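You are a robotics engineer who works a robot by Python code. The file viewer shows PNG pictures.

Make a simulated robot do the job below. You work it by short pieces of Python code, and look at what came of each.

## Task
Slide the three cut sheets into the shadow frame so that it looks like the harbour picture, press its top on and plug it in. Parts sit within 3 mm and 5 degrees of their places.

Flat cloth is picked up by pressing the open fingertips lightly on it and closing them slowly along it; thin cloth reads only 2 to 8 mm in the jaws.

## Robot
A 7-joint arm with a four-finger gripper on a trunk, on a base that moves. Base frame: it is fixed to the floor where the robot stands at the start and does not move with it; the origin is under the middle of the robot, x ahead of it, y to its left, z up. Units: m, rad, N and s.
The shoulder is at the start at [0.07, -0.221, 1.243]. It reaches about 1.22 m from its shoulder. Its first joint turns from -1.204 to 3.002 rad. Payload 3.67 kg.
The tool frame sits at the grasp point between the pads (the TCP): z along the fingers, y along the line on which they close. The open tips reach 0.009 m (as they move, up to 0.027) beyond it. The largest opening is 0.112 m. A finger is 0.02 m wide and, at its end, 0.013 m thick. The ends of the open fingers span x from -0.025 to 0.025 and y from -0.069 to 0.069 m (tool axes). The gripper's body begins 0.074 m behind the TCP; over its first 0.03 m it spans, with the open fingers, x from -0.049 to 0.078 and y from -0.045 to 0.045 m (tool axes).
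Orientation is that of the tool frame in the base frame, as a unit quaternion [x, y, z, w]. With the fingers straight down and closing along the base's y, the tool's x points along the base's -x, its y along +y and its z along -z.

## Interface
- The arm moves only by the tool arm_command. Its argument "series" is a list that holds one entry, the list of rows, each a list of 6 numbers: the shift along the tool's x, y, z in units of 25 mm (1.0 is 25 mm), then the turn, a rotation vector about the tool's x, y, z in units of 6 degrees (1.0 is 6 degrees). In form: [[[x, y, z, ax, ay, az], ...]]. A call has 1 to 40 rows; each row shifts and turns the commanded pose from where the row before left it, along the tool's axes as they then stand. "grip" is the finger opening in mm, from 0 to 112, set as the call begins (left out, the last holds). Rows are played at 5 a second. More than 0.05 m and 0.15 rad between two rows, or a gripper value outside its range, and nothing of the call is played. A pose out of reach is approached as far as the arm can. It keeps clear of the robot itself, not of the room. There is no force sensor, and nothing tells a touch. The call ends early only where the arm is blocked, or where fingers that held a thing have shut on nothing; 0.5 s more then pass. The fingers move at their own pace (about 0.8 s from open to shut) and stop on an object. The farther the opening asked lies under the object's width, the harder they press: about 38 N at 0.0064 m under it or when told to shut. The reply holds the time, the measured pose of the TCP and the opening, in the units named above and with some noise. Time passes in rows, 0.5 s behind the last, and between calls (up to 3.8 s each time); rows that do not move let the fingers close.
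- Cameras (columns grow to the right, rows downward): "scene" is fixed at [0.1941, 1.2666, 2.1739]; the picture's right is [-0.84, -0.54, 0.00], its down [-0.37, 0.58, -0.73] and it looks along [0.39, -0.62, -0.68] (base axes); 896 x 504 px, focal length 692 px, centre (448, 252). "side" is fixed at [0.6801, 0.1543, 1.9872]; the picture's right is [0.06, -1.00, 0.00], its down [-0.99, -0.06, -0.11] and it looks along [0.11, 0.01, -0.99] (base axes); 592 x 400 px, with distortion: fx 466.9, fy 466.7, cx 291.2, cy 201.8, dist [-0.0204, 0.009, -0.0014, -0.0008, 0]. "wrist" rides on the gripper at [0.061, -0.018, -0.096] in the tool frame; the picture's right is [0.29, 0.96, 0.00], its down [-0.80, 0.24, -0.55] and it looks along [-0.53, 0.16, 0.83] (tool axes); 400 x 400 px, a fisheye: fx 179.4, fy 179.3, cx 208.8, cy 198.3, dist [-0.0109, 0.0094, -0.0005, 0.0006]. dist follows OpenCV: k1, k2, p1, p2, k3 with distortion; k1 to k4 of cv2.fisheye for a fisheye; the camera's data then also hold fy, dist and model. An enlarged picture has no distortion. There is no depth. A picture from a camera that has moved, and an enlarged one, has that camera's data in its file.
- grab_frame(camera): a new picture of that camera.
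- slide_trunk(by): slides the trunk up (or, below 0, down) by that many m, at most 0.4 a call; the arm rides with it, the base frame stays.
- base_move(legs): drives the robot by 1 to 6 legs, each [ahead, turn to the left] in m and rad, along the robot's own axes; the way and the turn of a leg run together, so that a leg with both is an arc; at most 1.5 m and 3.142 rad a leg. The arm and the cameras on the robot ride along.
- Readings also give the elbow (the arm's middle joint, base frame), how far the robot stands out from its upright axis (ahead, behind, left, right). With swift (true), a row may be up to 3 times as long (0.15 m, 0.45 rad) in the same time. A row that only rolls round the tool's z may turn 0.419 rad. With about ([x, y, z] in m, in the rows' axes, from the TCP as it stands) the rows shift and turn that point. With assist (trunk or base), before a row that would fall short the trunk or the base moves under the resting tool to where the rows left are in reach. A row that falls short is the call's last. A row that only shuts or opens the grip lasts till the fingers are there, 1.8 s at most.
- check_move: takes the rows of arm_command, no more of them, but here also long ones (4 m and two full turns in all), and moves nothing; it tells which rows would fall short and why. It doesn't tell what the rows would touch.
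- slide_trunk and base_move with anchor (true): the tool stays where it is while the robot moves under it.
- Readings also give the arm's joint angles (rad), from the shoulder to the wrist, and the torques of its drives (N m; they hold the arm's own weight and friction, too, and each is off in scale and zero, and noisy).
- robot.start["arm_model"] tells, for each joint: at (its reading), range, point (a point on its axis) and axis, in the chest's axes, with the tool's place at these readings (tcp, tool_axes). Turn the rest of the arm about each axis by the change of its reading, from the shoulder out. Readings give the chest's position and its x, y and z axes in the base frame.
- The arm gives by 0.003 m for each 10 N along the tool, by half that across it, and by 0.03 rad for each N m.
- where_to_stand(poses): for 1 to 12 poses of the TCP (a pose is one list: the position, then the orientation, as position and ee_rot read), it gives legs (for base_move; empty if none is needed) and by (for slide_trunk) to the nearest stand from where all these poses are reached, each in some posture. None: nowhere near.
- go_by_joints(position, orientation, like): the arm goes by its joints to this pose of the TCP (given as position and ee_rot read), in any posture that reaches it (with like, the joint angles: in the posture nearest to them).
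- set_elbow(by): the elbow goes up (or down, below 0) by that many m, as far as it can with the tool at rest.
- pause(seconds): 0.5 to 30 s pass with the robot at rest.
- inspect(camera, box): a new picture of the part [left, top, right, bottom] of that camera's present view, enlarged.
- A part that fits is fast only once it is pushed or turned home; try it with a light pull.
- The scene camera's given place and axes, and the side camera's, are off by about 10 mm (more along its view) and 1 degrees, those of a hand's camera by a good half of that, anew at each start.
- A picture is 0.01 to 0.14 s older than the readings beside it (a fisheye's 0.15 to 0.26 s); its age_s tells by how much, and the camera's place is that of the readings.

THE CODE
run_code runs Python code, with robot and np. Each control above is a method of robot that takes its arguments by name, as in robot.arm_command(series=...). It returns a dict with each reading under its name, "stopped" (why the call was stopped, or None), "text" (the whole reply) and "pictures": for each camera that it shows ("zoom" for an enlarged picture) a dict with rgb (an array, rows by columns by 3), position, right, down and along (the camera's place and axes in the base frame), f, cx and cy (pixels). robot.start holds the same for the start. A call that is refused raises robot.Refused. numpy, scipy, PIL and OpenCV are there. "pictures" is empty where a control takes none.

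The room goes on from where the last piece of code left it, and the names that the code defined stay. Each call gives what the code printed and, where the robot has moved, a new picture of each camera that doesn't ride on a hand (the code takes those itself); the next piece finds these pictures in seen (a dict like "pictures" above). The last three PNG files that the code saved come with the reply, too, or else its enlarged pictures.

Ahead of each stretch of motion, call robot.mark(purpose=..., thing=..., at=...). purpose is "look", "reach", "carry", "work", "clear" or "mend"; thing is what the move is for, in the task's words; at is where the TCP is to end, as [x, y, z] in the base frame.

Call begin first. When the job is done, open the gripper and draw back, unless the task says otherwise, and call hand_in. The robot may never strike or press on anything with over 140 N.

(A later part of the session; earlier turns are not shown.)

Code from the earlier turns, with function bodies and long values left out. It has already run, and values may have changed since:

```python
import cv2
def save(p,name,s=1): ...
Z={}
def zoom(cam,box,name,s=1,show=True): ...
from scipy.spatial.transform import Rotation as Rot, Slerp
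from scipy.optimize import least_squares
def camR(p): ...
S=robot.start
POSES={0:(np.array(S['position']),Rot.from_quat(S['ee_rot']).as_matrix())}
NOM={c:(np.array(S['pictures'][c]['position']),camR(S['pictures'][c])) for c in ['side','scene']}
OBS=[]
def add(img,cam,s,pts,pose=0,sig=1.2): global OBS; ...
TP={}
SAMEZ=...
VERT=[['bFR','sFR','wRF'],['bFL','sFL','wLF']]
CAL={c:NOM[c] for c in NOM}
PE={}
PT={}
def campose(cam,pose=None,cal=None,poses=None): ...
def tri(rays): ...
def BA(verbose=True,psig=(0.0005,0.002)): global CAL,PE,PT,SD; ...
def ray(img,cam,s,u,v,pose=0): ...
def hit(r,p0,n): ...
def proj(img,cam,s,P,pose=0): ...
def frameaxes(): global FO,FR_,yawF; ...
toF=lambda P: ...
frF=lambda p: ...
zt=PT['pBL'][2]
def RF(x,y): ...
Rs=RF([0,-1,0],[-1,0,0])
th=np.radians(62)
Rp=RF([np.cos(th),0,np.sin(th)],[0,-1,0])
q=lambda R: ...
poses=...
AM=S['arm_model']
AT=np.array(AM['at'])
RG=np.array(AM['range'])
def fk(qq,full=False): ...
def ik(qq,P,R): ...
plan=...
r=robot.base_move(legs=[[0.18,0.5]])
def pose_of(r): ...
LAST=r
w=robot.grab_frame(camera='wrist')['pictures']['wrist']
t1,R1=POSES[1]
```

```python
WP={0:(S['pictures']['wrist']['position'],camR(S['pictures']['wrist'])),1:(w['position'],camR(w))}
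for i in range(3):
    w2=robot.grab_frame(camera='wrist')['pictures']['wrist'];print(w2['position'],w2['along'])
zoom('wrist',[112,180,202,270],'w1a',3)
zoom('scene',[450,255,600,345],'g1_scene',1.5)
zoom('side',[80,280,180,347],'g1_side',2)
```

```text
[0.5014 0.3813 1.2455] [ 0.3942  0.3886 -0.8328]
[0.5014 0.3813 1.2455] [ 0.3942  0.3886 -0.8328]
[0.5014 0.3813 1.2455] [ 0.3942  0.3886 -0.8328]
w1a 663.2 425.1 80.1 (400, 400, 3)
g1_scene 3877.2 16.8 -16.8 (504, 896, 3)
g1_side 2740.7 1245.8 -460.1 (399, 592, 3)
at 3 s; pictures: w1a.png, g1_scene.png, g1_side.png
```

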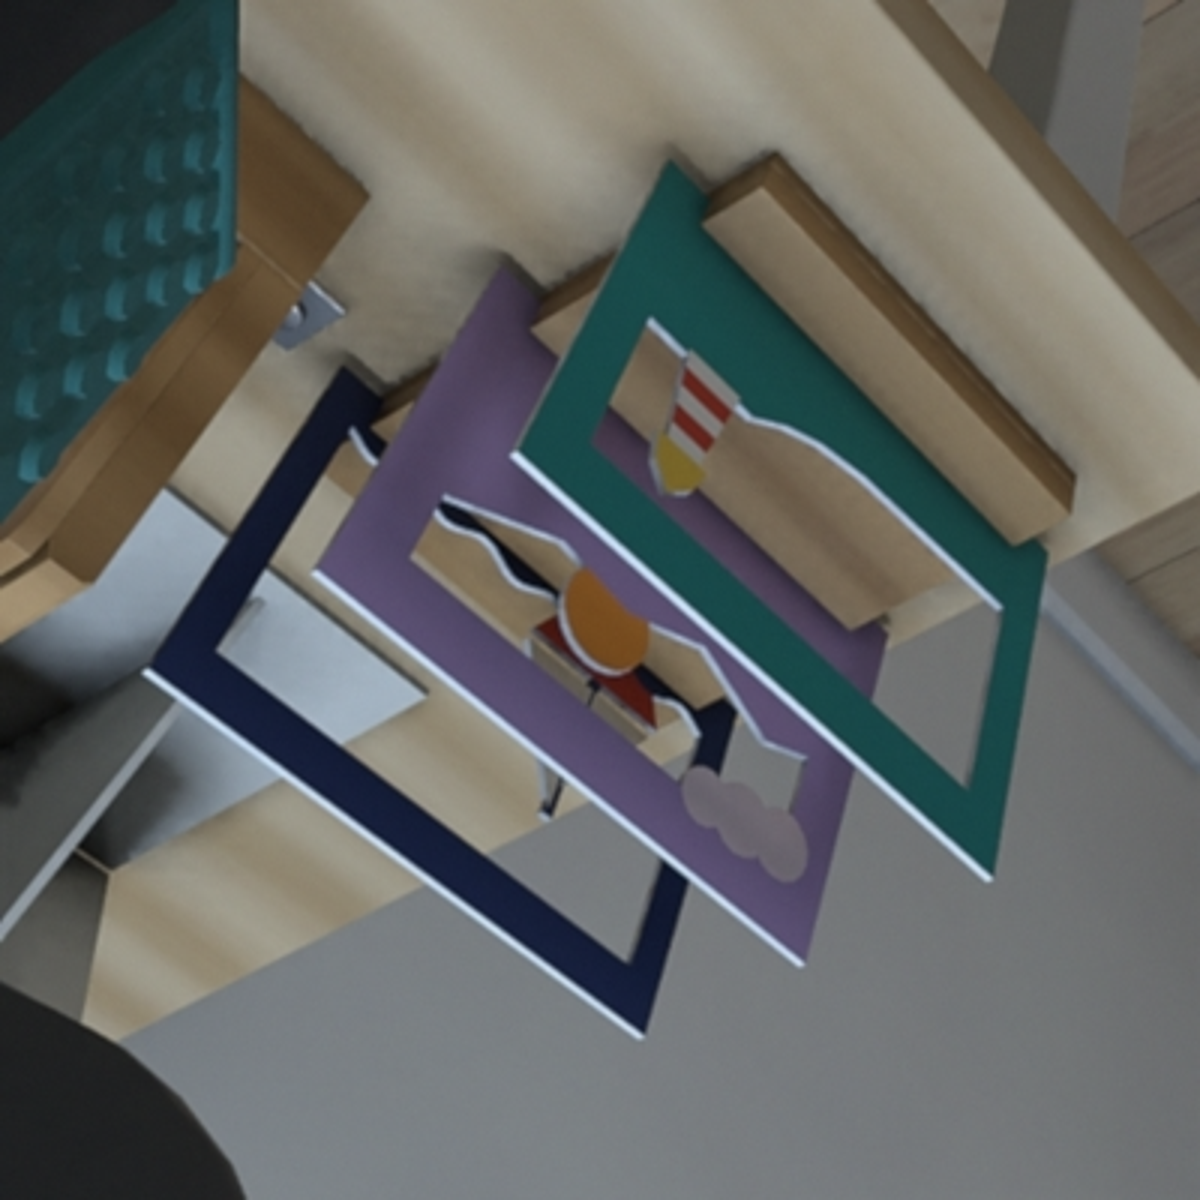

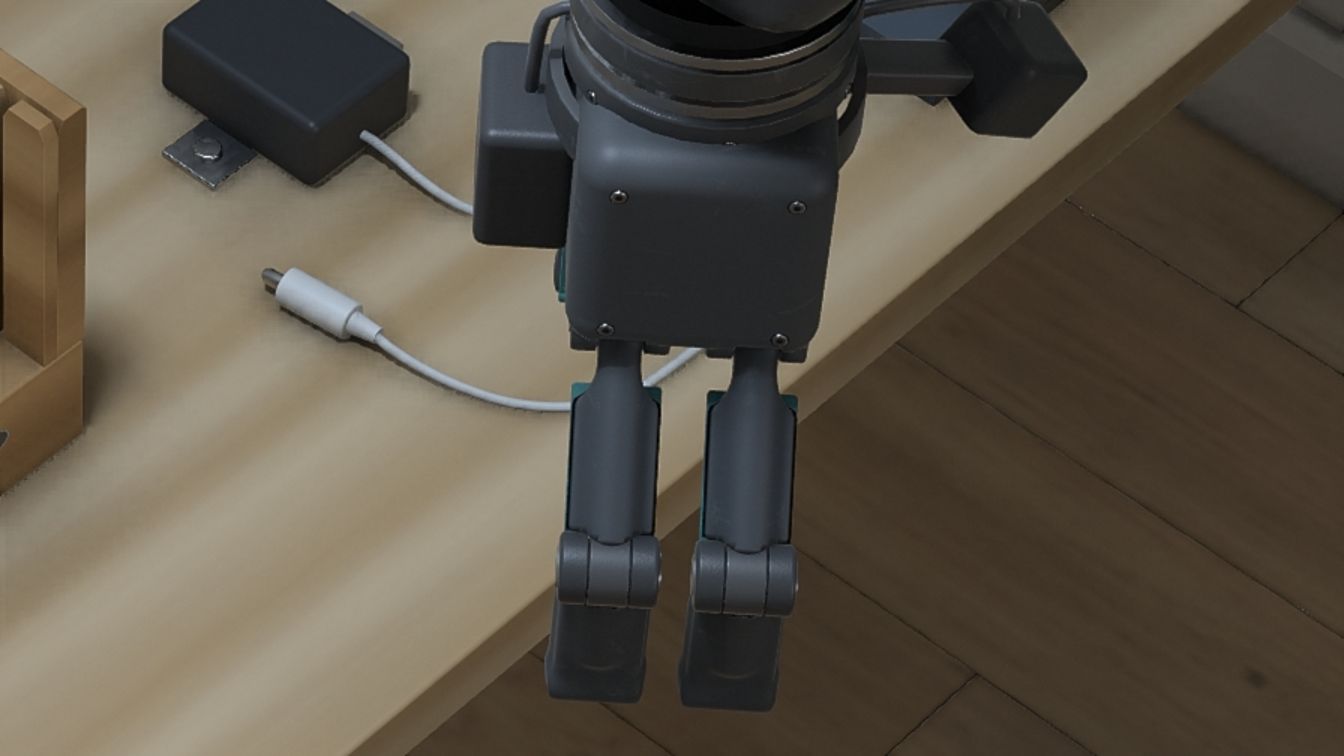

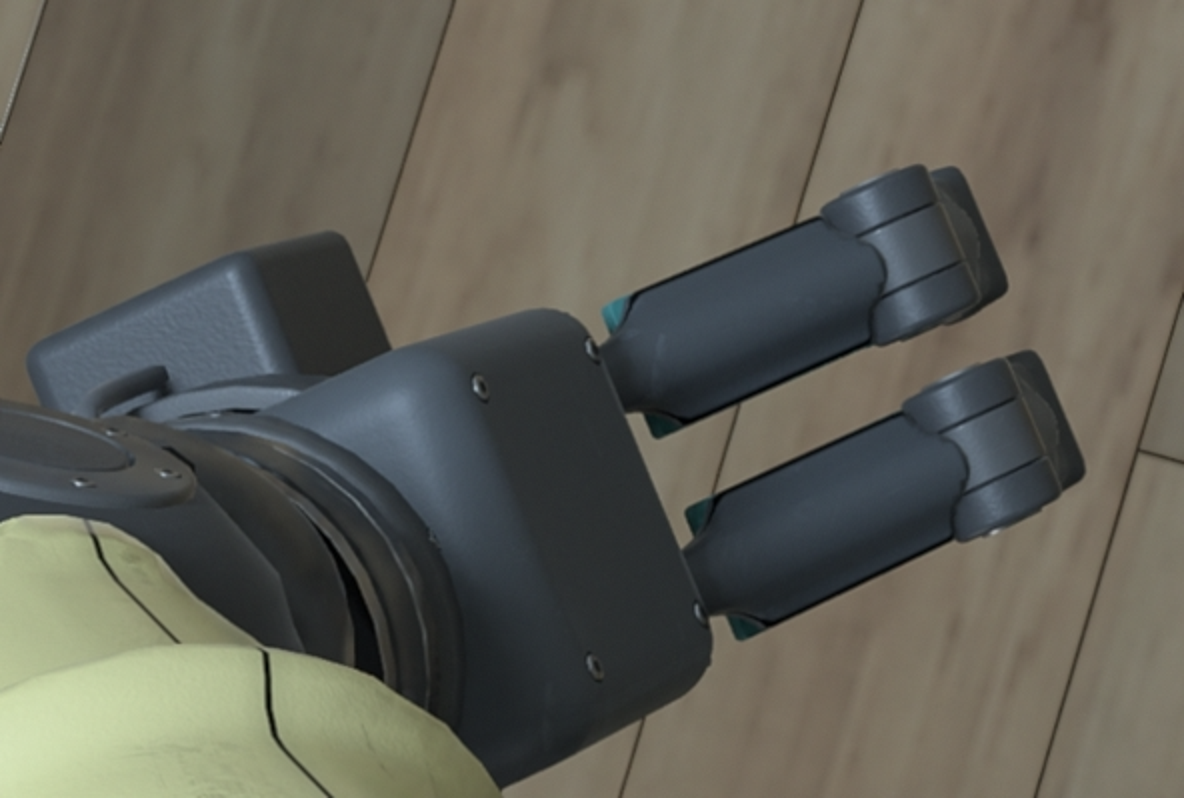

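```python
add('w1a','wrist',3,{'tR':(512,454),'tL':(991,880),'uR':(314,572),'uL':(804,966),'nR':(145,672),'nL':(643,1037),'bFL':(370,195,2),'rkFR':(762,184,2),'rkFL':(1073,510,2),'wLF':(93,583,2),'scrL':(293,317,3)},pose=1,sig=1.5)
add('g1_scene','scene',1.5,{'Ts+a':(618,196),'Ts+b':(797,207),'Ts+c':(604.5,329.5),'Ts+d':(779.5,340)},pose=1)
add('g_scene','scene',1.5,{'Ts+a':(434.5,227),'Ts+b':(560,273),'Ts+c':(415,340),'Ts+d':(538,386)},pose=0)
add('g1_side','side',2,{'Ts-a':(481,386),'Ts-b':(597,665),'Ts-c':(593,349),'Ts-d':(701,611)},pose=1)
SYM=[]
for c,sy in(('+',1),('-',-1)):
    for k,(sx,z) in {'a':(-1,-.12),'b':(1,-.12),'c':(-1,-.08),'d':(1,-.08)}.items():
        TP['Ts'+c+k]=(np.array([sx*.02,sy*.04,z]),np.array([.02,.02,.03]))
def extra(X,idx):
    e=[]
    P=np.array([X[idx['Ts'+c+k]]*[sx,sy,1] for c,sy in(('+',1),('-',-1)) for k,sx in zip('abcd',[-1,1,-1,1])])
    e.append(((P[:,:2]-P[:,:2].mean(0))/5e-5).ravel())
    for g in ([0,1,4,5],[2,3,6,7]): e.append((P[g,2]-P[g,2].mean())/5e-5)
    return e
def BA(verbose=True,psig=(0.0007,0.0015)):
    global CAL,PE,PT,SD
    names=sorted({o[2] for o in OBS})
    names=[n for n in names if n in TP or len({(o[0],o[1] if (o[0]=='wrist')!=(n[0]=='T') else 0) for o in OBS if o[2]==n})>1]
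    obs=[o for o in OBS if o[2] in names]
    pids=sorted({o[1] for o in obs})
    X0=[]
    for n in names:
        if n in PT: X0.append(PT[n]);continue
        if n in TP: X0.append(TP[n][0]);continue
        rays=[]
        for o in obs:
            if o[2]==n:
                t,R=campose(o[0],o[1]);d=R@np.array([o[3],o[4],1])
                if n[0]=='T':
                    tp,Rp=POSES[o[1]];t=Rp.T@(t-tp);d=Rp.T@d
                rays.append((t,d))
        X0.append(tri(rays))
    cams=['side','scene','wrist'];nb=18+6*len(pids)
    x0=np.r_[np.zeros(nb),np.ravel(X0)]
    for i,c in enumerate(cams):
        x0[6*i:6*i+3]=NOM[c][1].T@(CAL[c][0]-NOM[c][0]);x0[6*i+3:6*i+6]=Rot.from_matrix(NOM[c][1].T@CAL[c][1]).as_rotvec()
    idx={n:i for i,n in enumerate(names)}
    groups={}
    for k,o in enumerate(obs): groups.setdefault((o[0],o[1]),[]).append(k)
    oi=np.array([idx[o[2]] for o in obs]);isT=np.array([o[2][0]=='T' for o in obs]);uv=np.array([o[3:5] for o in obs]);sg=np.array([o[5] for o in obs])
    def unpack(x):
        cal={c:(NOM[c][0]+NOM[c][1]@x[6*i:6*i+3],NOM[c][1]@cv2.Rodrigues(x[6*i+3:6*i+6])[0]) for i,c in enumerate(cams)}
        poses={p:(POSES[p][0]+x[18+6*i:21+6*i],cv2.Rodrigues(x[21+6*i:24+6*i])[0]@POSES[p][1]) for i,p in enumerate(pids)}
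        return cal,poses,x[nb:].reshape(-1,3)
    pri=np.r_[[.008,.008,.015,.012,.012,.012]*2,[.004,.004,.008,.008,.008,.008],([psig[0]]*3+[psig[1]]*3)*len(pids)]
    def res(x):
        cal,poses,X=unpack(x);r=np.zeros((len(obs),2))
        for (c,p),ks in groups.items():
            P=X[oi[ks]].copy();m=isT[ks];tp,Rp=poses[p];P[m]=P[m]@Rp.T+tp
            t,R=campose(c,p,cal,poses);q=(P-t)@R
            r[ks]=(q[:,:2]/q[:,2:]-uv[ks])/sg[ks,None]
        e=[r.ravel(),x[:nb]/pri]+extra(X,idx)
        for n in TP:
            if n in idx: e.append((X[idx[n]]-TP[n][0])/TP[n][1])
        for g in SAMEZ:
            z=np.array([X[idx[n],2] for n in g if n in idx]);e.append((z-z.mean())/0.0001)
        for g in VERT:
            z=np.array([X[idx[n],:2] for n in g if n in idx]);e.append(((z-z.mean(0))/0.0001).ravel())
        return np.concatenate(e)
    s=least_squares(res,x0,x_scale=0.001,max_nfev=15)
    s=least_squares(res,s.x,x_scale=0.001,loss='soft_l1',f_scale=2.5,max_nfev=25)
    CAL,PE,X=unpack(s.x);PT={n:X[i] for n,i in idx.items()}
    sd=np.sqrt(np.diag(np.linalg.inv(s.jac.T@s.jac)));SD={n:sd[nb+3*i:nb+3*i+3] for n,i in idx.items()}
    r=s.fun[:2*len(obs)].reshape(-1,2)
    print('rms',np.sqrt((r**2).mean()),'n',len(obs))
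    for i,c in enumerate(cams): print(c,s.x[6*i:6*i+6],sd[6*i:6*i+6])
    for i,p in enumerate(pids): print('pose',p,s.x[18+6*i:24+6*i])
    for o,e in zip(obs,r):
        if np.abs(e).max()>2.5: print('  outlier',o[6],o[2],e)
    frameaxes()
    if verbose:
        for n in (names if verbose is True else verbose): print(n,(PT[n] if n[0]=='T' else toF(PT[n]))*1000,(SD[n]*1000).round(1))
BA(['Ts+a','Ts+c','uL','uR','nL','nR','tL','tR','pBL','pBR','wLF','bFL','sFL','sock','knob'])
```

```text
rms 0.5592699067140787 n 127
side [ 0.0022  0.0005 -0.0017  0.0046  0.0038  0.0037] [0.0013 0.0015 0.0024 0.0016 0.0014 0.002 ]
scene [ 0.0007 -0.0012 -0.0058 -0.0175  0.0029  0.0022] [0.0022 0.002  0.0045 0.0013 0.0015 0.0017]
wrist [ 0.0035 -0.0002  0.0088  0.0043 -0.0041 -0.0018] [0.0003 0.0003 0.0003 0.0018 0.0018 0.0017]
pose 0 [-0.0004  0.0004  0.0001 -0.0003 -0.0001  0.0005]
pose 1 [ 0.0004 -0.0004 -0.0001  0.0003  0.0007  0.0001]
yaw -12.212068932189707 [0.8473 0.3204 0.    ]
Ts+a [ -18.9695   41.4171 -129.9483] [0.1 0.8 1. ]
Ts+c [-18.9627  41.4225 -88.0298] [0.1 0.8 1.1]
uL [-12.6357 285.2851 919.9107] [1.5 1.4 1.3]
uR [-12.5547 125.3298 919.8816] [1.3 1.1 1.3]
nL [ 42.2491 285.1106 919.8678] [1.6 1.5 1.3]
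nR [ 42.257  125.292  919.8836] [1.4 1.1 1.3]
tL [-72.537  285.3203 919.9056] [1.3 1.4 1.3]
tR [-72.4645 125.3184 919.889 ] [1.1 1.  1.3]
pBL [ 94.3477  80.6842 946.6987] [1.5 1.1 1.3]
pBR [ 94.3165 -80.3693 946.68  ] [1.4 1.  1.3]
wLF [ -0.1176  92.6625 945.1465] [1.3 1.  1.2]
bFL [ -0.0971  92.6075 799.6022] [1.3 1.  1.7]
sFL [ -0.101   92.648  842.5493] [1.3 1.  1.5]
sock [ -0.9012 -54.7701 826.8846] [1.3 1.  1.6]
knob [ 273.8318 -560.1347  841.7048] [2.3 2.4 2.5]
at 3 s; pictures: none, as the robot has not moved
```

```python
CMD=[PE[1][0].copy(),PE[1][1].copy()]
LOG=[]
def path(wps,v=0.2,wv=0.65,acc=0.5,blend=0.04,start=None):
    """wps: list of (P,R[,vmax]) in base frame; returns poses at 5 Hz"""
    st=start or CMD
    P=[st[0]]+[np.array(w[0],float) for w in wps];R=[st[1]]+[w[1] for w in wps];V=[(w[2] if len(w)>2 else v) for w in wps]
    n=len(wps);L=[np.linalg.norm(P[i+1]-P[i]) for i in range(n)]
    sl=Slerp(np.arange(n+1),Rot.from_matrix(R))
    u=np.linspace(0,n,400*n+1);k=np.minimum(u.astype(int),n-1);Pa=np.array(P)
    X=Pa[k]+(u-k)[:,None]*(Pa[k+1]-Pa[k])
    bl=blend if isinstance(blend,(list,tuple)) else [blend]*(n-1)
    for i in range(1,n):
        if bl[i-1]<=0: continue
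        a=min(bl[i-1]/max(L[i-1],1e-9),.5 if i>1 else .9);b=min(bl[i-1]/max(L[i],1e-9),.5 if i<n-1 else .9)
        m=(u>i-a)&(u<i+b);s=np.where(u[m]<i,(u[m]-(i-a))/a*.5,.5+(u[m]-i)/b*.5)[:,None]
        A=P[i]+(P[i-1]-P[i])*a;B=P[i]+(P[i+1]-P[i])*b
        X[m]=(1-s)**2*A+2*s*(1-s)*P[i]+s**2*B
    Q=sl(u);ds=np.linalg.norm(np.diff(X,axis=0),axis=1);da=(Q[:-1].inv()*Q[1:]).magnitude()
    vv=np.array(V)[k[:-1]];de=np.maximum(np.maximum(ds,da*vv/wv),1e-9)
    sp=np.r_[0,np.minimum(vv[:-1],vv[1:]),0]
    for i in range(len(de)): sp[i+1]=min(sp[i+1],np.sqrt(sp[i]**2+2*acc*de[i]))
    for i in range(len(de)-1,-1,-1): sp[i]=min(sp[i],np.sqrt(sp[i+1]**2+2*acc*de[i]))
    T=np.r_[0,np.cumsum(2*de/(sp[:-1]+sp[1:]))];N=max(1,int(np.ceil(T[-1]/0.2)))
    ts=np.arange(1,N+1)/N*T[-1];us=np.clip(np.interp(ts,T,u),0,n)
    return [(np.array([np.interp(x,u,X[:,j]) for j in range(3)]),sl(x).as_matrix()) for x in us]
def rows_of(ps,start=None):
    p,R=start or CMD;rows=[]
    for p1,R1 in ps:
        rows.append([float(a) for a in np.r_[R.T@(p1-p)/0.025,Rot.from_matrix(R.T@R1).as_rotvec()/np.radians(6)]]);p,R=p1,R1
    return rows
def report(r):
    global LAST,CUR
    LAST=r;CUR=max(POSES)+1;POSES[CUR]=pose_of(r)
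    w=robot.grab_frame(camera='wrist')['pictures']['wrist'];WP[CUR]=(w['position'],camR(w));Z['wfull']=w
    t,R=POSES[CUR]
    Rw=camR(w)@NOM['wrist'][1].T;tw=w['position']-Rw@NOM['wrist'][0]
    LOG.append((CUR,CMD[0].copy(),CMD[1].copy(),t,R,tw,Rw,r['joint angles'],r['joint torques']))
    print('pose',CUR,'t',r['time_s'],'stopped',r['stopped'],'gap',r['finger_gap'])
    print(' cmd',(toF(CMD[0])*1000).round(1),'meas',(toF(t)*1000).round(1),'viaCam',(toF(tw)*1000).round(1),'rot err deg',np.degrees(FR_.T@Rot.from_matrix(R@CMD[1].T).as_rotvec()).round(2),np.degrees(FR_.T@Rot.from_matrix(Rw@CMD[1].T).as_rotvec()).round(2))
    print(' q',r['joint angles'],'tau',r['joint torques'],'chest',r['chest position'])
def go(wps,grip=None,pre=0,post=0,check=True,**kw):
    global CMD
    ps=path(wps,**kw) if wps else [];rows=[[0.]*6]*pre+rows_of(ps)+[[0.]*6]*post
    assert len(rows)<=40,len(rows)
    if check and wps:
        c=robot.check_move(series=[rows]);print('check:',c['text'][:300])
        if check=='only': return c
    a={} if grip is None else {'grip':float(grip)}
    r=robot.arm_command(series=[rows],**a)
    if ps: CMD=[ps[-1][0].copy(),ps[-1][1].copy()]
    print(len(rows),'rows');report(r);return r
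def mark(p,t,at): robot.mark(purpose=p,thing=t,at=[float(a) for a in at])
Rs=RF([0,-1,0],[-1,0,0])
mark('reach','purple sheet',frF([-.0126,.2053,.933]))
r=go([(frF([-.0126,.2053,1.05]),Rs),(frF([-.0126,.2053,.968]),Rs)],grip=24,blend=0.07)
print(r['text']);save(Z['wfull'],'w.png',2)
```

```text
check: every row is in reach
13 rows
pose 2 t 6.0 stopped None gap 0.0239
 cmd [-12.6 205.3 968. ] meas [-12.3 205.1 967.4] viaCam [-15.7 202.  967.3] rot err deg [-0.11  0.23  0.12] [-0.21  0.08  0.14]
 q [2.049, -0.075, 0.585, 1.29, -0.613, -0.929, -0.119] tau [47.61, 6.44, 8.16, -13.42, 0.18, -0.17, -0.35] chest [0.1724, 0.042, 1.2439]
time_s: 6.0
position: [0.8787, 0.5235, 0.9674]
ee_rot: [-0.629, 0.778, 0.001, -0.002]
finger_gap: 0.0239
joint angles: [2.049, -0.075, 0.585, 1.29, -0.613, -0.929, -0.119]
joint torques: [47.61, 6.44, 8.16, -13.42, 0.18, -0.17, -0.35]
elbow: [0.7273, 0.1498, 1.4587]
joints allow a turn about the tool's z of: [2.094, -3.142]
trunk travel left (down, up): [-0.691, 0.149]
robot x, y, heading: [0.1734, 0.0389, 0.484]
stands out: [0.918, 0.28, 0.3, 0.3]
chest position: [0.1724, 0.042, 1.2439]
chest axes: [[0.8854, 0.4649, -0.0003], [-0.4649, 0.8854, 0.0003], [0.0004, -0.0001, 1.0]]
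at 6 s; pictures: scene, side, w.png
```

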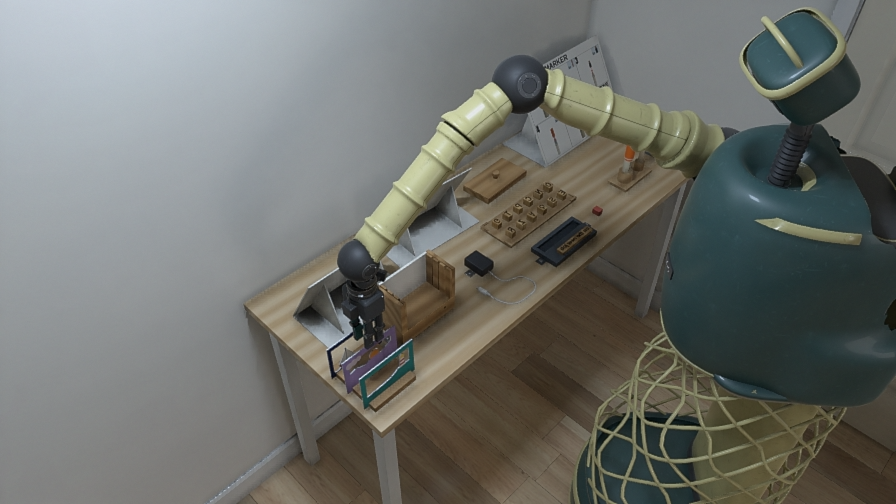

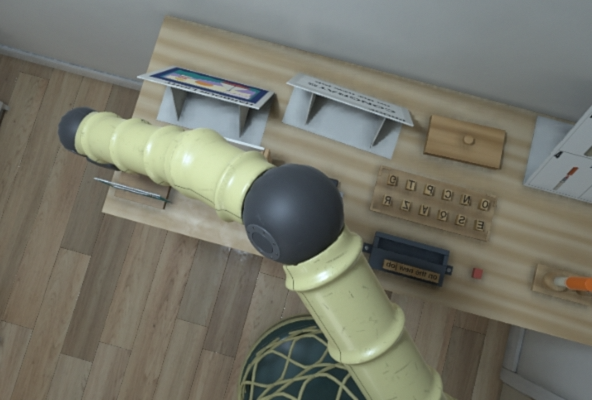

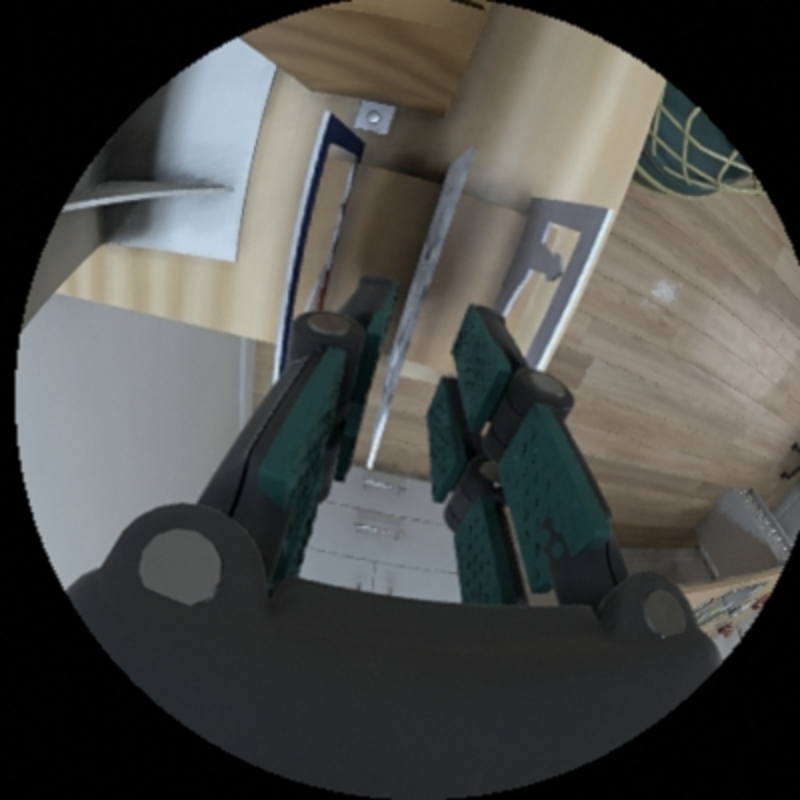

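```python
zoom('wrist',[145,30,315,200],'w2a',3)
zoom('wrist',[150,130,265,245],'w2b',3)
zoom('scene',[290,285,440,375],'g2_scene',1.5)
print({n:proj('w2a','wrist',3,PT[n],2).round() for n in ['nR','uR','tR','scrL','bFL']})
print({n:proj('w2b','wrist',3,PT[n],2).round() for n in ['uL']})
tw=lambda n,k:POSES[k][0]+POSES[k][1]@PT[n]
print({n:proj('g2_scene','scene',1.5,tw(n,2),2).round() for n in ['Ts+a','Ts+b','Ts+c','Ts+d']})
```

```text
w2a 234.2 139.9 397.3 (400, 400, 3)
w2b 570.1 204.6 239.8 (400, 400, 3)
g2_scene 3877.2 912.8 -184.8 (504, 896, 3)
{'nR': array([[196., 434.]]), 'uR': array([[568., 587.]]), 'tR': array([[910., 727.]]), 'scrL': array([[315., 484.]]), 'bFL': array([[493., 490.]])}
{'uL': array([[ 396., 1065.]])}
{'Ts+a': array([[697., 179.]]), 'Ts+b': array([[812.,  97.]]), 'Ts+c': array([[711., 289.]]), 'Ts+d': array([[823., 208.]])}
at 6 s; pictures: w2a.png, w2b.png, g2_scene.png
```

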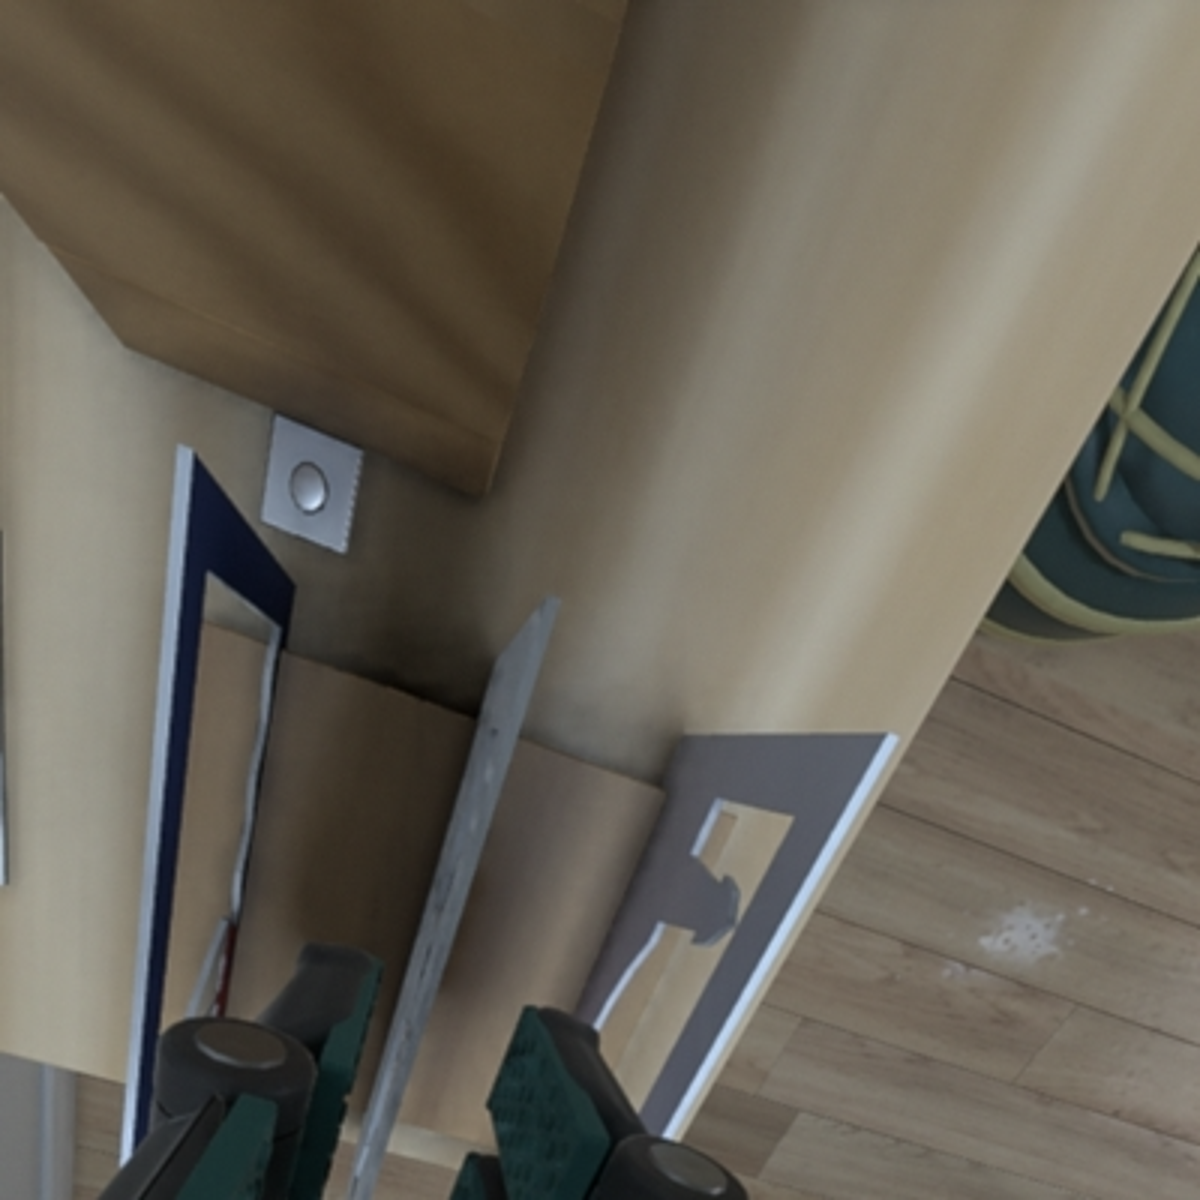

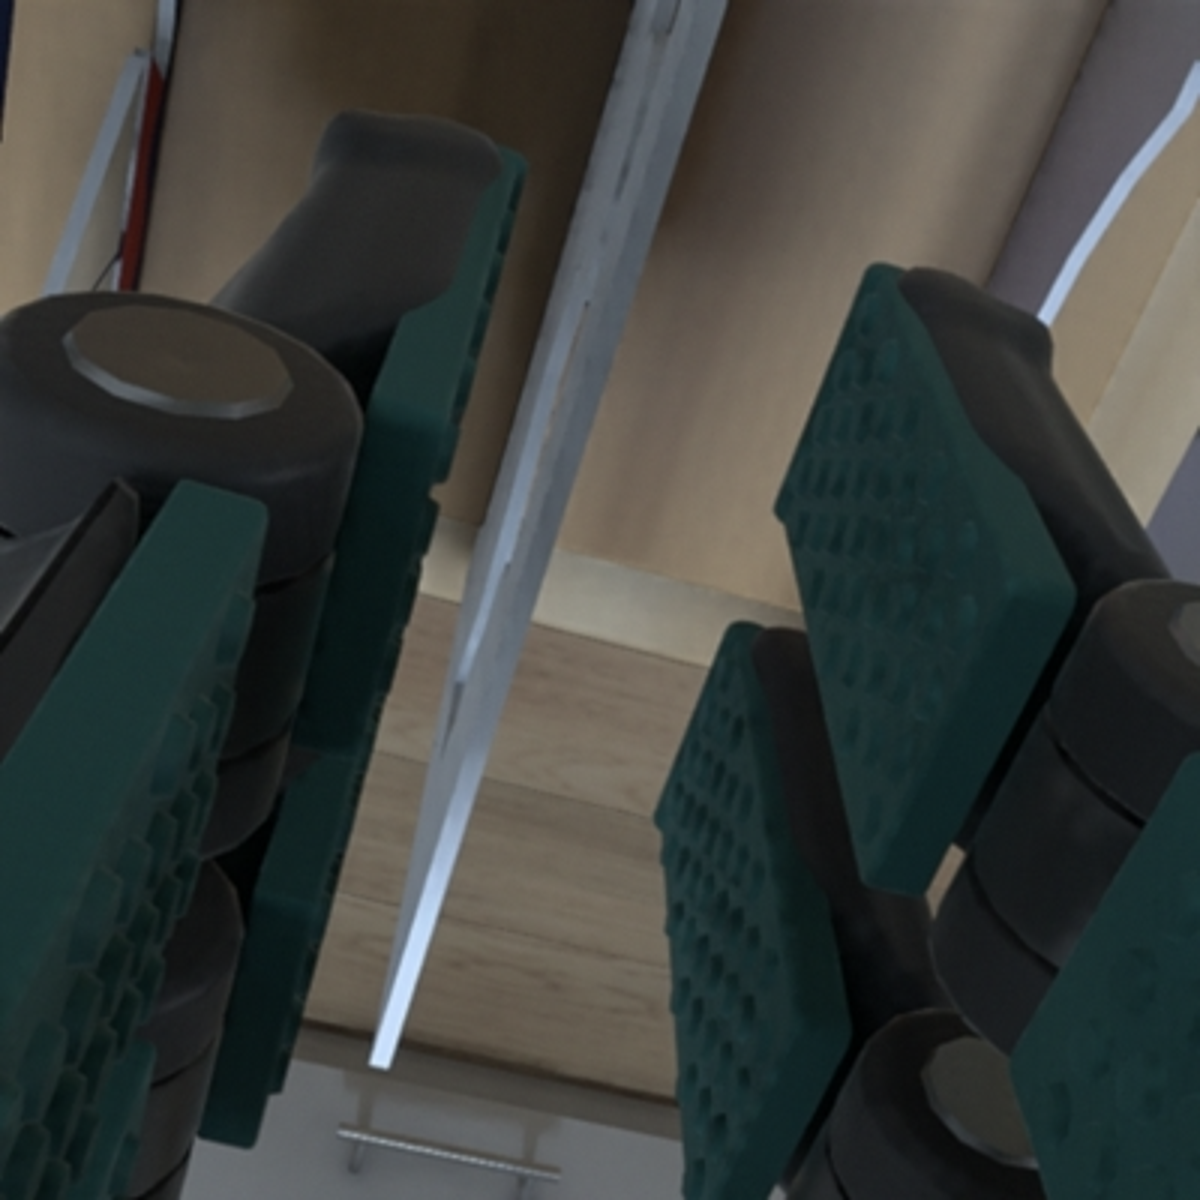

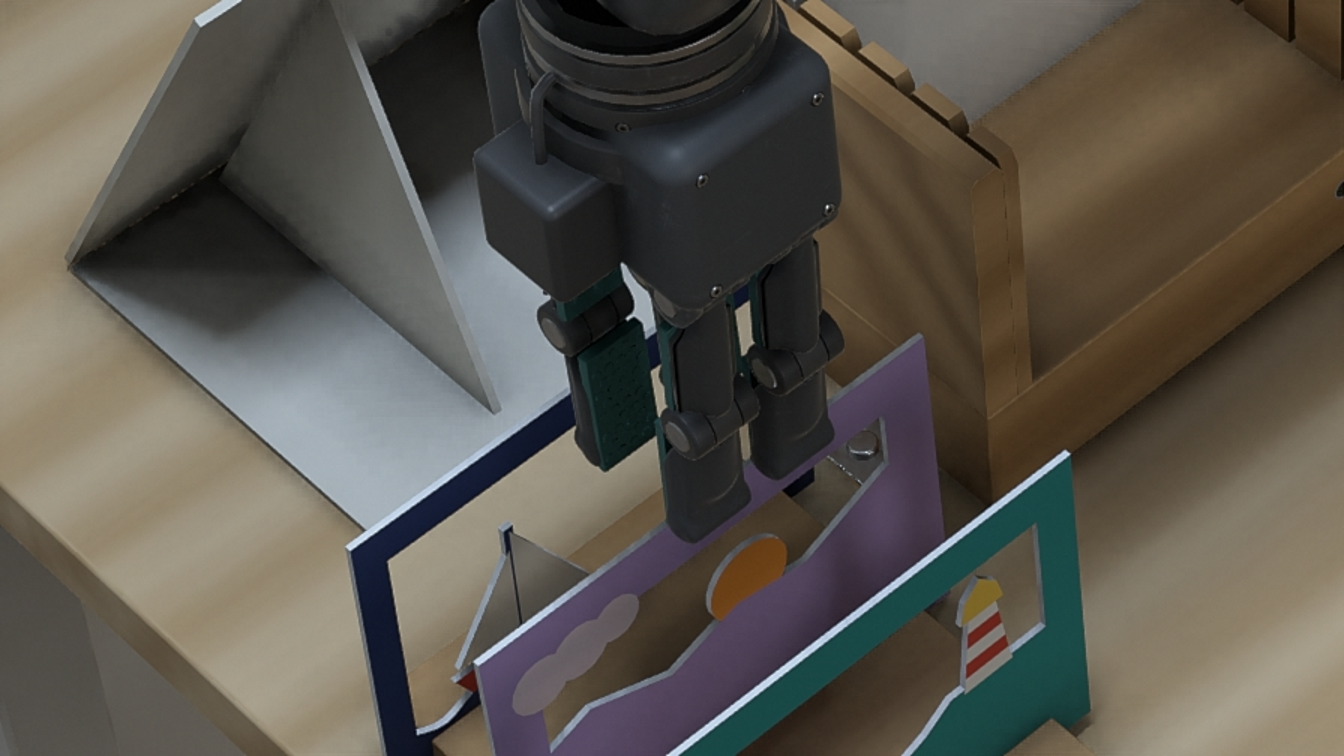

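```python
add('w2a','wrist',3,{'nR':(186,446),'uR':(553,598,2),'tR':(893,735),'scrL':(309,487),'bFL':(487,497,2),'sFL':(502,445,3)},pose=2,sig=1.5)
add('w2b','wrist',3,{'uL':(379,1068)},pose=2,sig=1.5)
add('w2b','wrist',3,{'Tq+1':(871,261),'Tq+2':(773,514),'Tq+3':(729,621),'Tq+4':(653,821),'Tq-1':(528,155)},pose=2,sig=3)
add('g2_scene','scene',1.5,{'Ts+a':(702,180),'Ts+b':(817.5,99),'Ts+c':(716,291),'Ts+d':(829,209.5),'Tq-4':(606,472,2),'Tq-3':(665,428,4)},pose=2)
for sgn,c in ((1,'+'),(-1,'-')):
    for i,x in enumerate([.025,.005,-.005,-.025]): TP['Tq%s%d'%(c,i+1)]=(np.array([x,sgn*.012,.026]),np.array([.0004,.0003,.003]))
BA(['Tq+1','Tq+2','Tq+4','Tq-1','Tq-4','Ts+a','Ts+c','uL','uR','nL','nR','tL','tR','pBL','pBR','wLF','bFL','sFL','sock','knob'])
print('tool in F',toF(PE[2][0])*1000, np.degrees(FR_.T@Rot.from_matrix(PE[2][1]@RF([0,-1,0],[-1,0,0]).T).as_rotvec()))
print('cmd in F',toF(CMD[0])*1000)
for n in ['uL','uR']: print(n,PE[2][1].T@(PT[n]-PE[2][0])*1000)
print('wristcam',CAL['wrist'][0])
print('rail navy',toF(hit(ray('g2_scene','scene',1.5,388,562),PT['nL'],FR_[:,0]))*1000)
print('rail purple',toF(hit(ray('g2_scene','scene',1.5,883,417),PT['uL'],FR_[:,0]))*1000)
print('rail teal',toF(hit(ray('g2_scene','scene',1.5,1037,522),PT['tL'],FR_[:,0]))*1000)
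```

```text
rms 0.5525298173541746 n 145
side [ 0.0024  0.0004 -0.0037  0.0054  0.0038  0.004 ] [0.0013 0.0012 0.0016 0.0013 0.0012 0.0015]
scene [ 0.     -0.0006 -0.0095 -0.0172  0.0027  0.0028] [0.0018 0.0019 0.0025 0.0012 0.0012 0.0012]
wrist [ 0.0036 -0.0002  0.0086  0.0044 -0.0041 -0.0023] [0.0002 0.0002 0.0003 0.0013 0.0014 0.0014]
pose 0 [-0.0001  0.0003  0.0003  0.0001  0.0004 -0.0002]
pose 1 [ 0.0007 -0.0001 -0.0002  0.0008  0.0006  0.0002]
pose 2 [-0.0005 -0.0002 -0.0001 -0.0009 -0.0004  0.0004]
  outlier w1a scrL [-2.6915 -0.7029]
yaw -12.224915080528111 [0.8484 0.3208 0.    ]
Tq+1 [25.0826 12.0523 26.0368] [0.3 0.2 1.1]
Tq+2 [ 5.0517 12.0583 25.9215] [0.3 0.2 0.9]
Tq+4 [-24.9579  12.0658  26.1147] [0.4 0.2 0.7]
Tq-1 [ 25.0199 -12.1886  26.8232] [0.4 0.2 1.5]
Tq-4 [-25.0663 -12.0138  26.7414] [0.4 0.3 1. ]
Ts+a [ -19.0626   40.5378 -128.6198] [0.1 0.5 0.7]
Ts+c [-19.0588  40.5435 -86.5033] [0.1 0.5 0.7]
uL [-12.6348 286.0622 919.0862] [0.7 0.8 0.7]
uR [-12.493  125.7638 919.0502] [0.6 0.6 0.7]
nL [ 42.3918 285.91   919.0489] [0.8 0.8 0.7]
nR [ 42.3591 125.6306 919.0644] [0.7 0.6 0.7]
tL [-72.7294 286.0888 919.0824] [0.7 0.7 0.7]
tR [-72.5846 125.7065 919.0514] [0.6 0.6 0.7]
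pBL [ 94.6023  80.8776 946.0456] [0.8 0.7 0.7]
pBR [ 94.5641 -80.6185 946.0258] [0.8 0.7 0.7]
wLF [ -0.1287  92.9293 944.4841] [0.6 0.6 0.7]
bFL [ -0.1104  92.8831 798.5447] [0.7 0.6 1. ]
sFL [ -0.1128  92.9436 841.5593] [0.6 0.6 0.9]
sock [ -0.8656 -54.9074 825.875 ] [0.7 0.7 1. ]
knob [ 274.6821 -561.7282  840.6972] [1.5 1.7 2. ]
tool in F [-13.7819 204.1903 967.3362] [-0.1552  0.2008  0.1565]
cmd in F [-13.6726 204.7217 968.    ]
uL [-81.9985  -1.5396  48.0233]
uR [78.299  -1.2444 48.4938]
wristcam [ 0.0569 -0.0154 -0.0891]
rail navy [ 42.3918 274.6138 902.6363]
rail purple [-12.6348 141.7063 896.43  ]
rail teal [-72.7294 138.1919 899.2933]
at 6 s; pictures: none, as the robot has not moved
```

```python
Rs=RF([0,-1,0],[-1,0,0])
r=go([(frF([-.0145,.2061,.932]),Rs)],v=0.08,check=False)
r=go([],grip=0,post=1)
zoom('scene',[290,300,450,410],'g3_scene',1.5)
zoom('wrist',[145,30,315,200],'w3a',2)
```

```text
4 rows
pose 3 t 7.3 stopped None gap 0.0239
 cmd [-14.5 206.1 932. ] meas [-15.  206.1 929.7] viaCam [-17.2 203.7 931.6] rot err deg [-0.34  0.13  0.05] [-0.14  0.07  0.14]
 q [2.004, -0.093, 0.564, 1.272, -0.618, -0.892, -0.117] tau [49.12, 5.92, 8.12, -12.59, 0.14, -0.16, -0.27] chest [0.1723, 0.0421, 1.2439]
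1 rows
pose 4 t 8.0 stopped None gap 0.002
 cmd [-14.5 206.1 932. ] meas [-14.9 206.  929.4] viaCam [-17.2 203.6 931.3] rot err deg [-0.34  0.13  0.05] [-0.16  0.11  0.13]
 q [2.004, -0.093, 0.564, 1.271, -0.618, -0.894, -0.117] tau [48.76, 6.4, 8.21, -13.1, 0.22, -0.25, -0.31] chest [0.1723, 0.042, 1.2439]
g3_scene 3172.3 805.4 -219.9 (504, 896, 3)
w3a 234.2 139.9 397.3 (400, 400, 3)
at 8 s; pictures: scene, side, g3_scene.png, w3a.png
```

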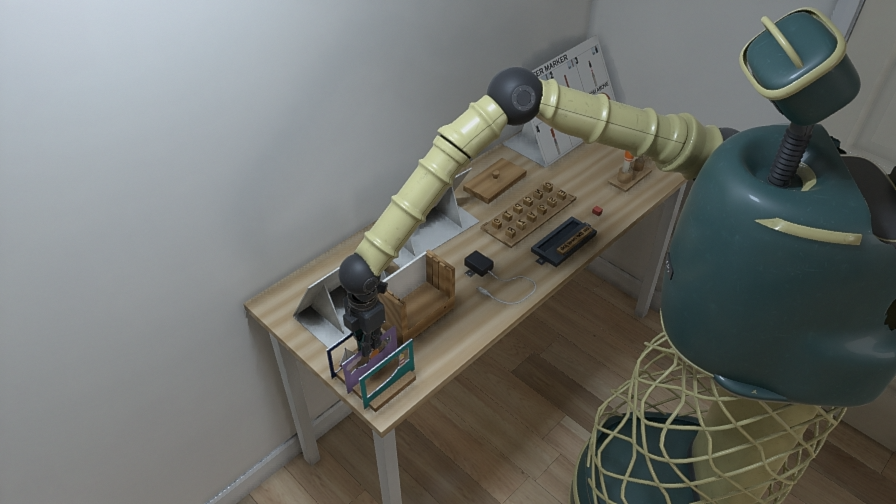

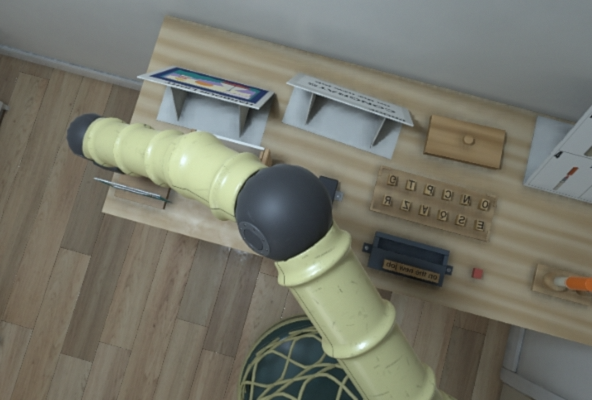

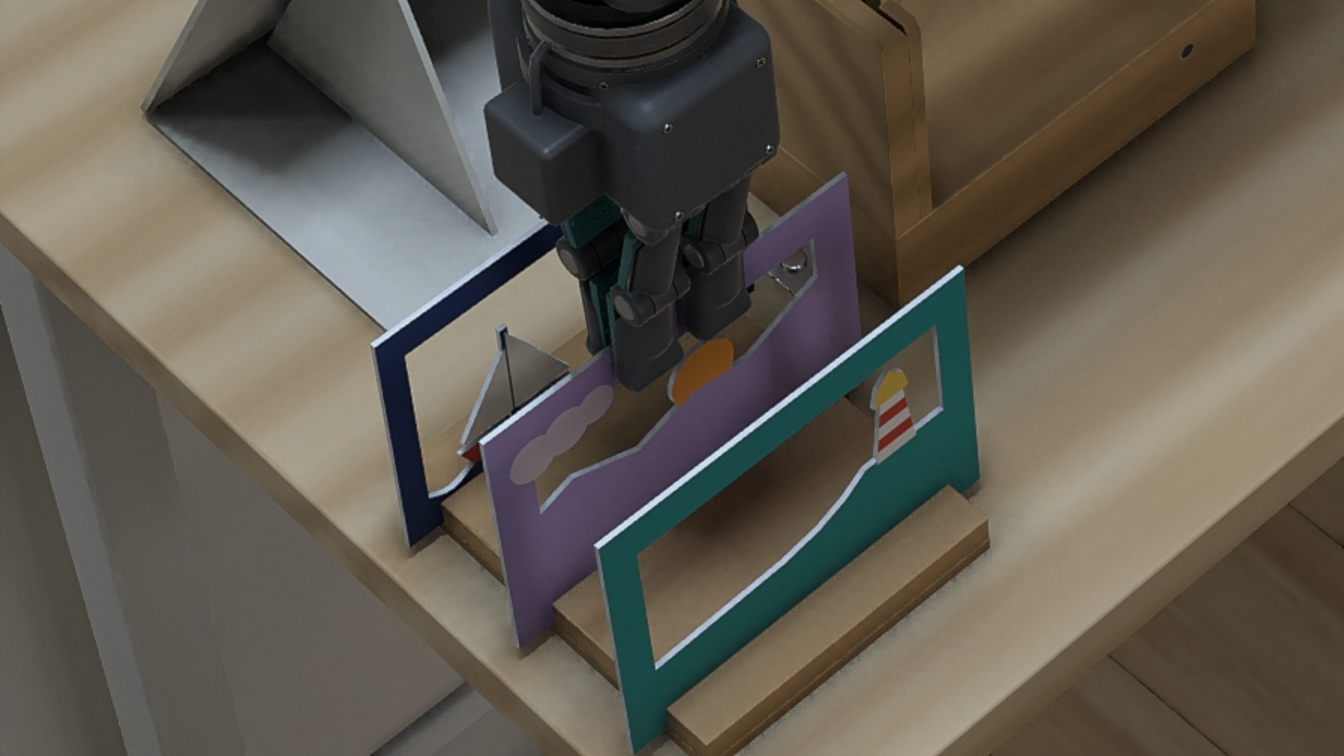

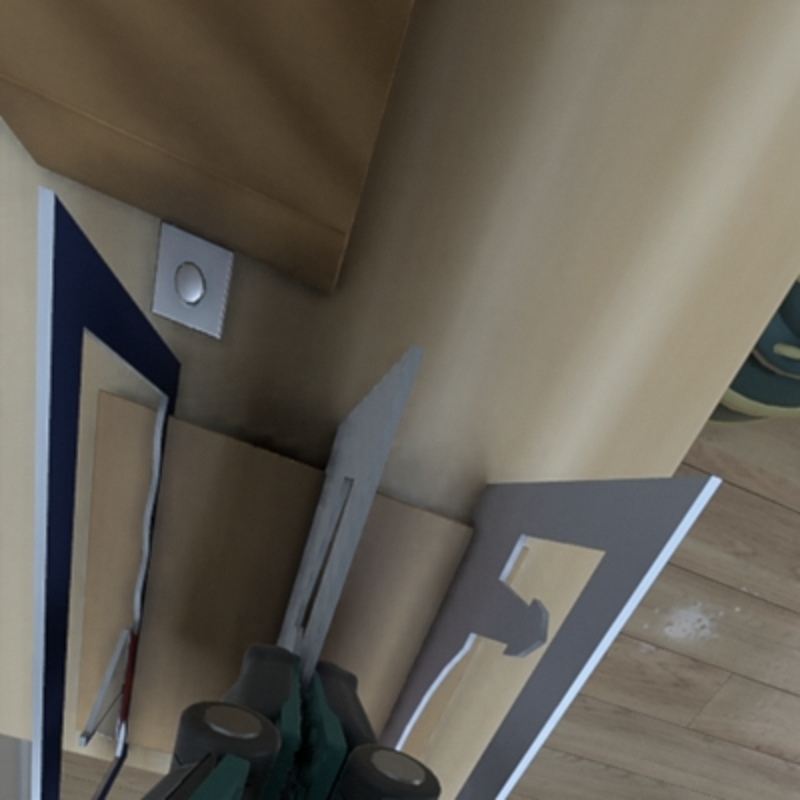

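```python
add('w3a','wrist',2,{'nR':(47,188),'tR':(716,477),'scrL':(190,283),'bFL':(334,293,2)},pose=4,sig=1.5)
add('g3_scene','scene',1.5,{'Ts+a':(668,128),'Ts+b':(761.5,61.5),'Ts+c':(679,217),'Ts+d':(770.5,150)},pose=4)
SL=[.0190,.0421,.0653]
mark('carry','purple sheet',frF([SL[2],0,.969]))
r=go([(frF([-.0145,.2061,.955]),Rs,.1),(frF([-.0145,.2061,1.105]),Rs),(frF([SL[2],0,1.105]),Rs),(frF([SL[2],0,1.083]),Rs,.1)],blend=[0,.03,.02],v=.22,post=1)
zoom('scene',[320,195,510,320],'g5_scene',1.5)
save(Z['wfull'],'w.png',2)
```

```text
check: every row is in reach
13 rows
pose 5 t 9.3 stopped stopped in row 4: the held thing left the tool; the commanded pose is now the measured one gap 0.0001
 cmd [  65.3    0.  1083. ] meas [ -10.7  206.8 1027.9] viaCam [ -14.   204.3 1027.7] rot err deg [-0.02  0.16  0.21] [-0.06  0.02  0.17]
 q [2.114, -0.056, 0.618, 1.288, -0.597, -0.998, -0.129] tau [48.24, 6.59, 8.8, -13.68, 0.32, -0.3, -0.35] chest [0.1724, 0.0432, 1.2426]
g5_scene 2791.6 581.1 229.8 (504, 896, 3)
at 9 s; pictures: scene, side, g5_scene.png, w.png
```

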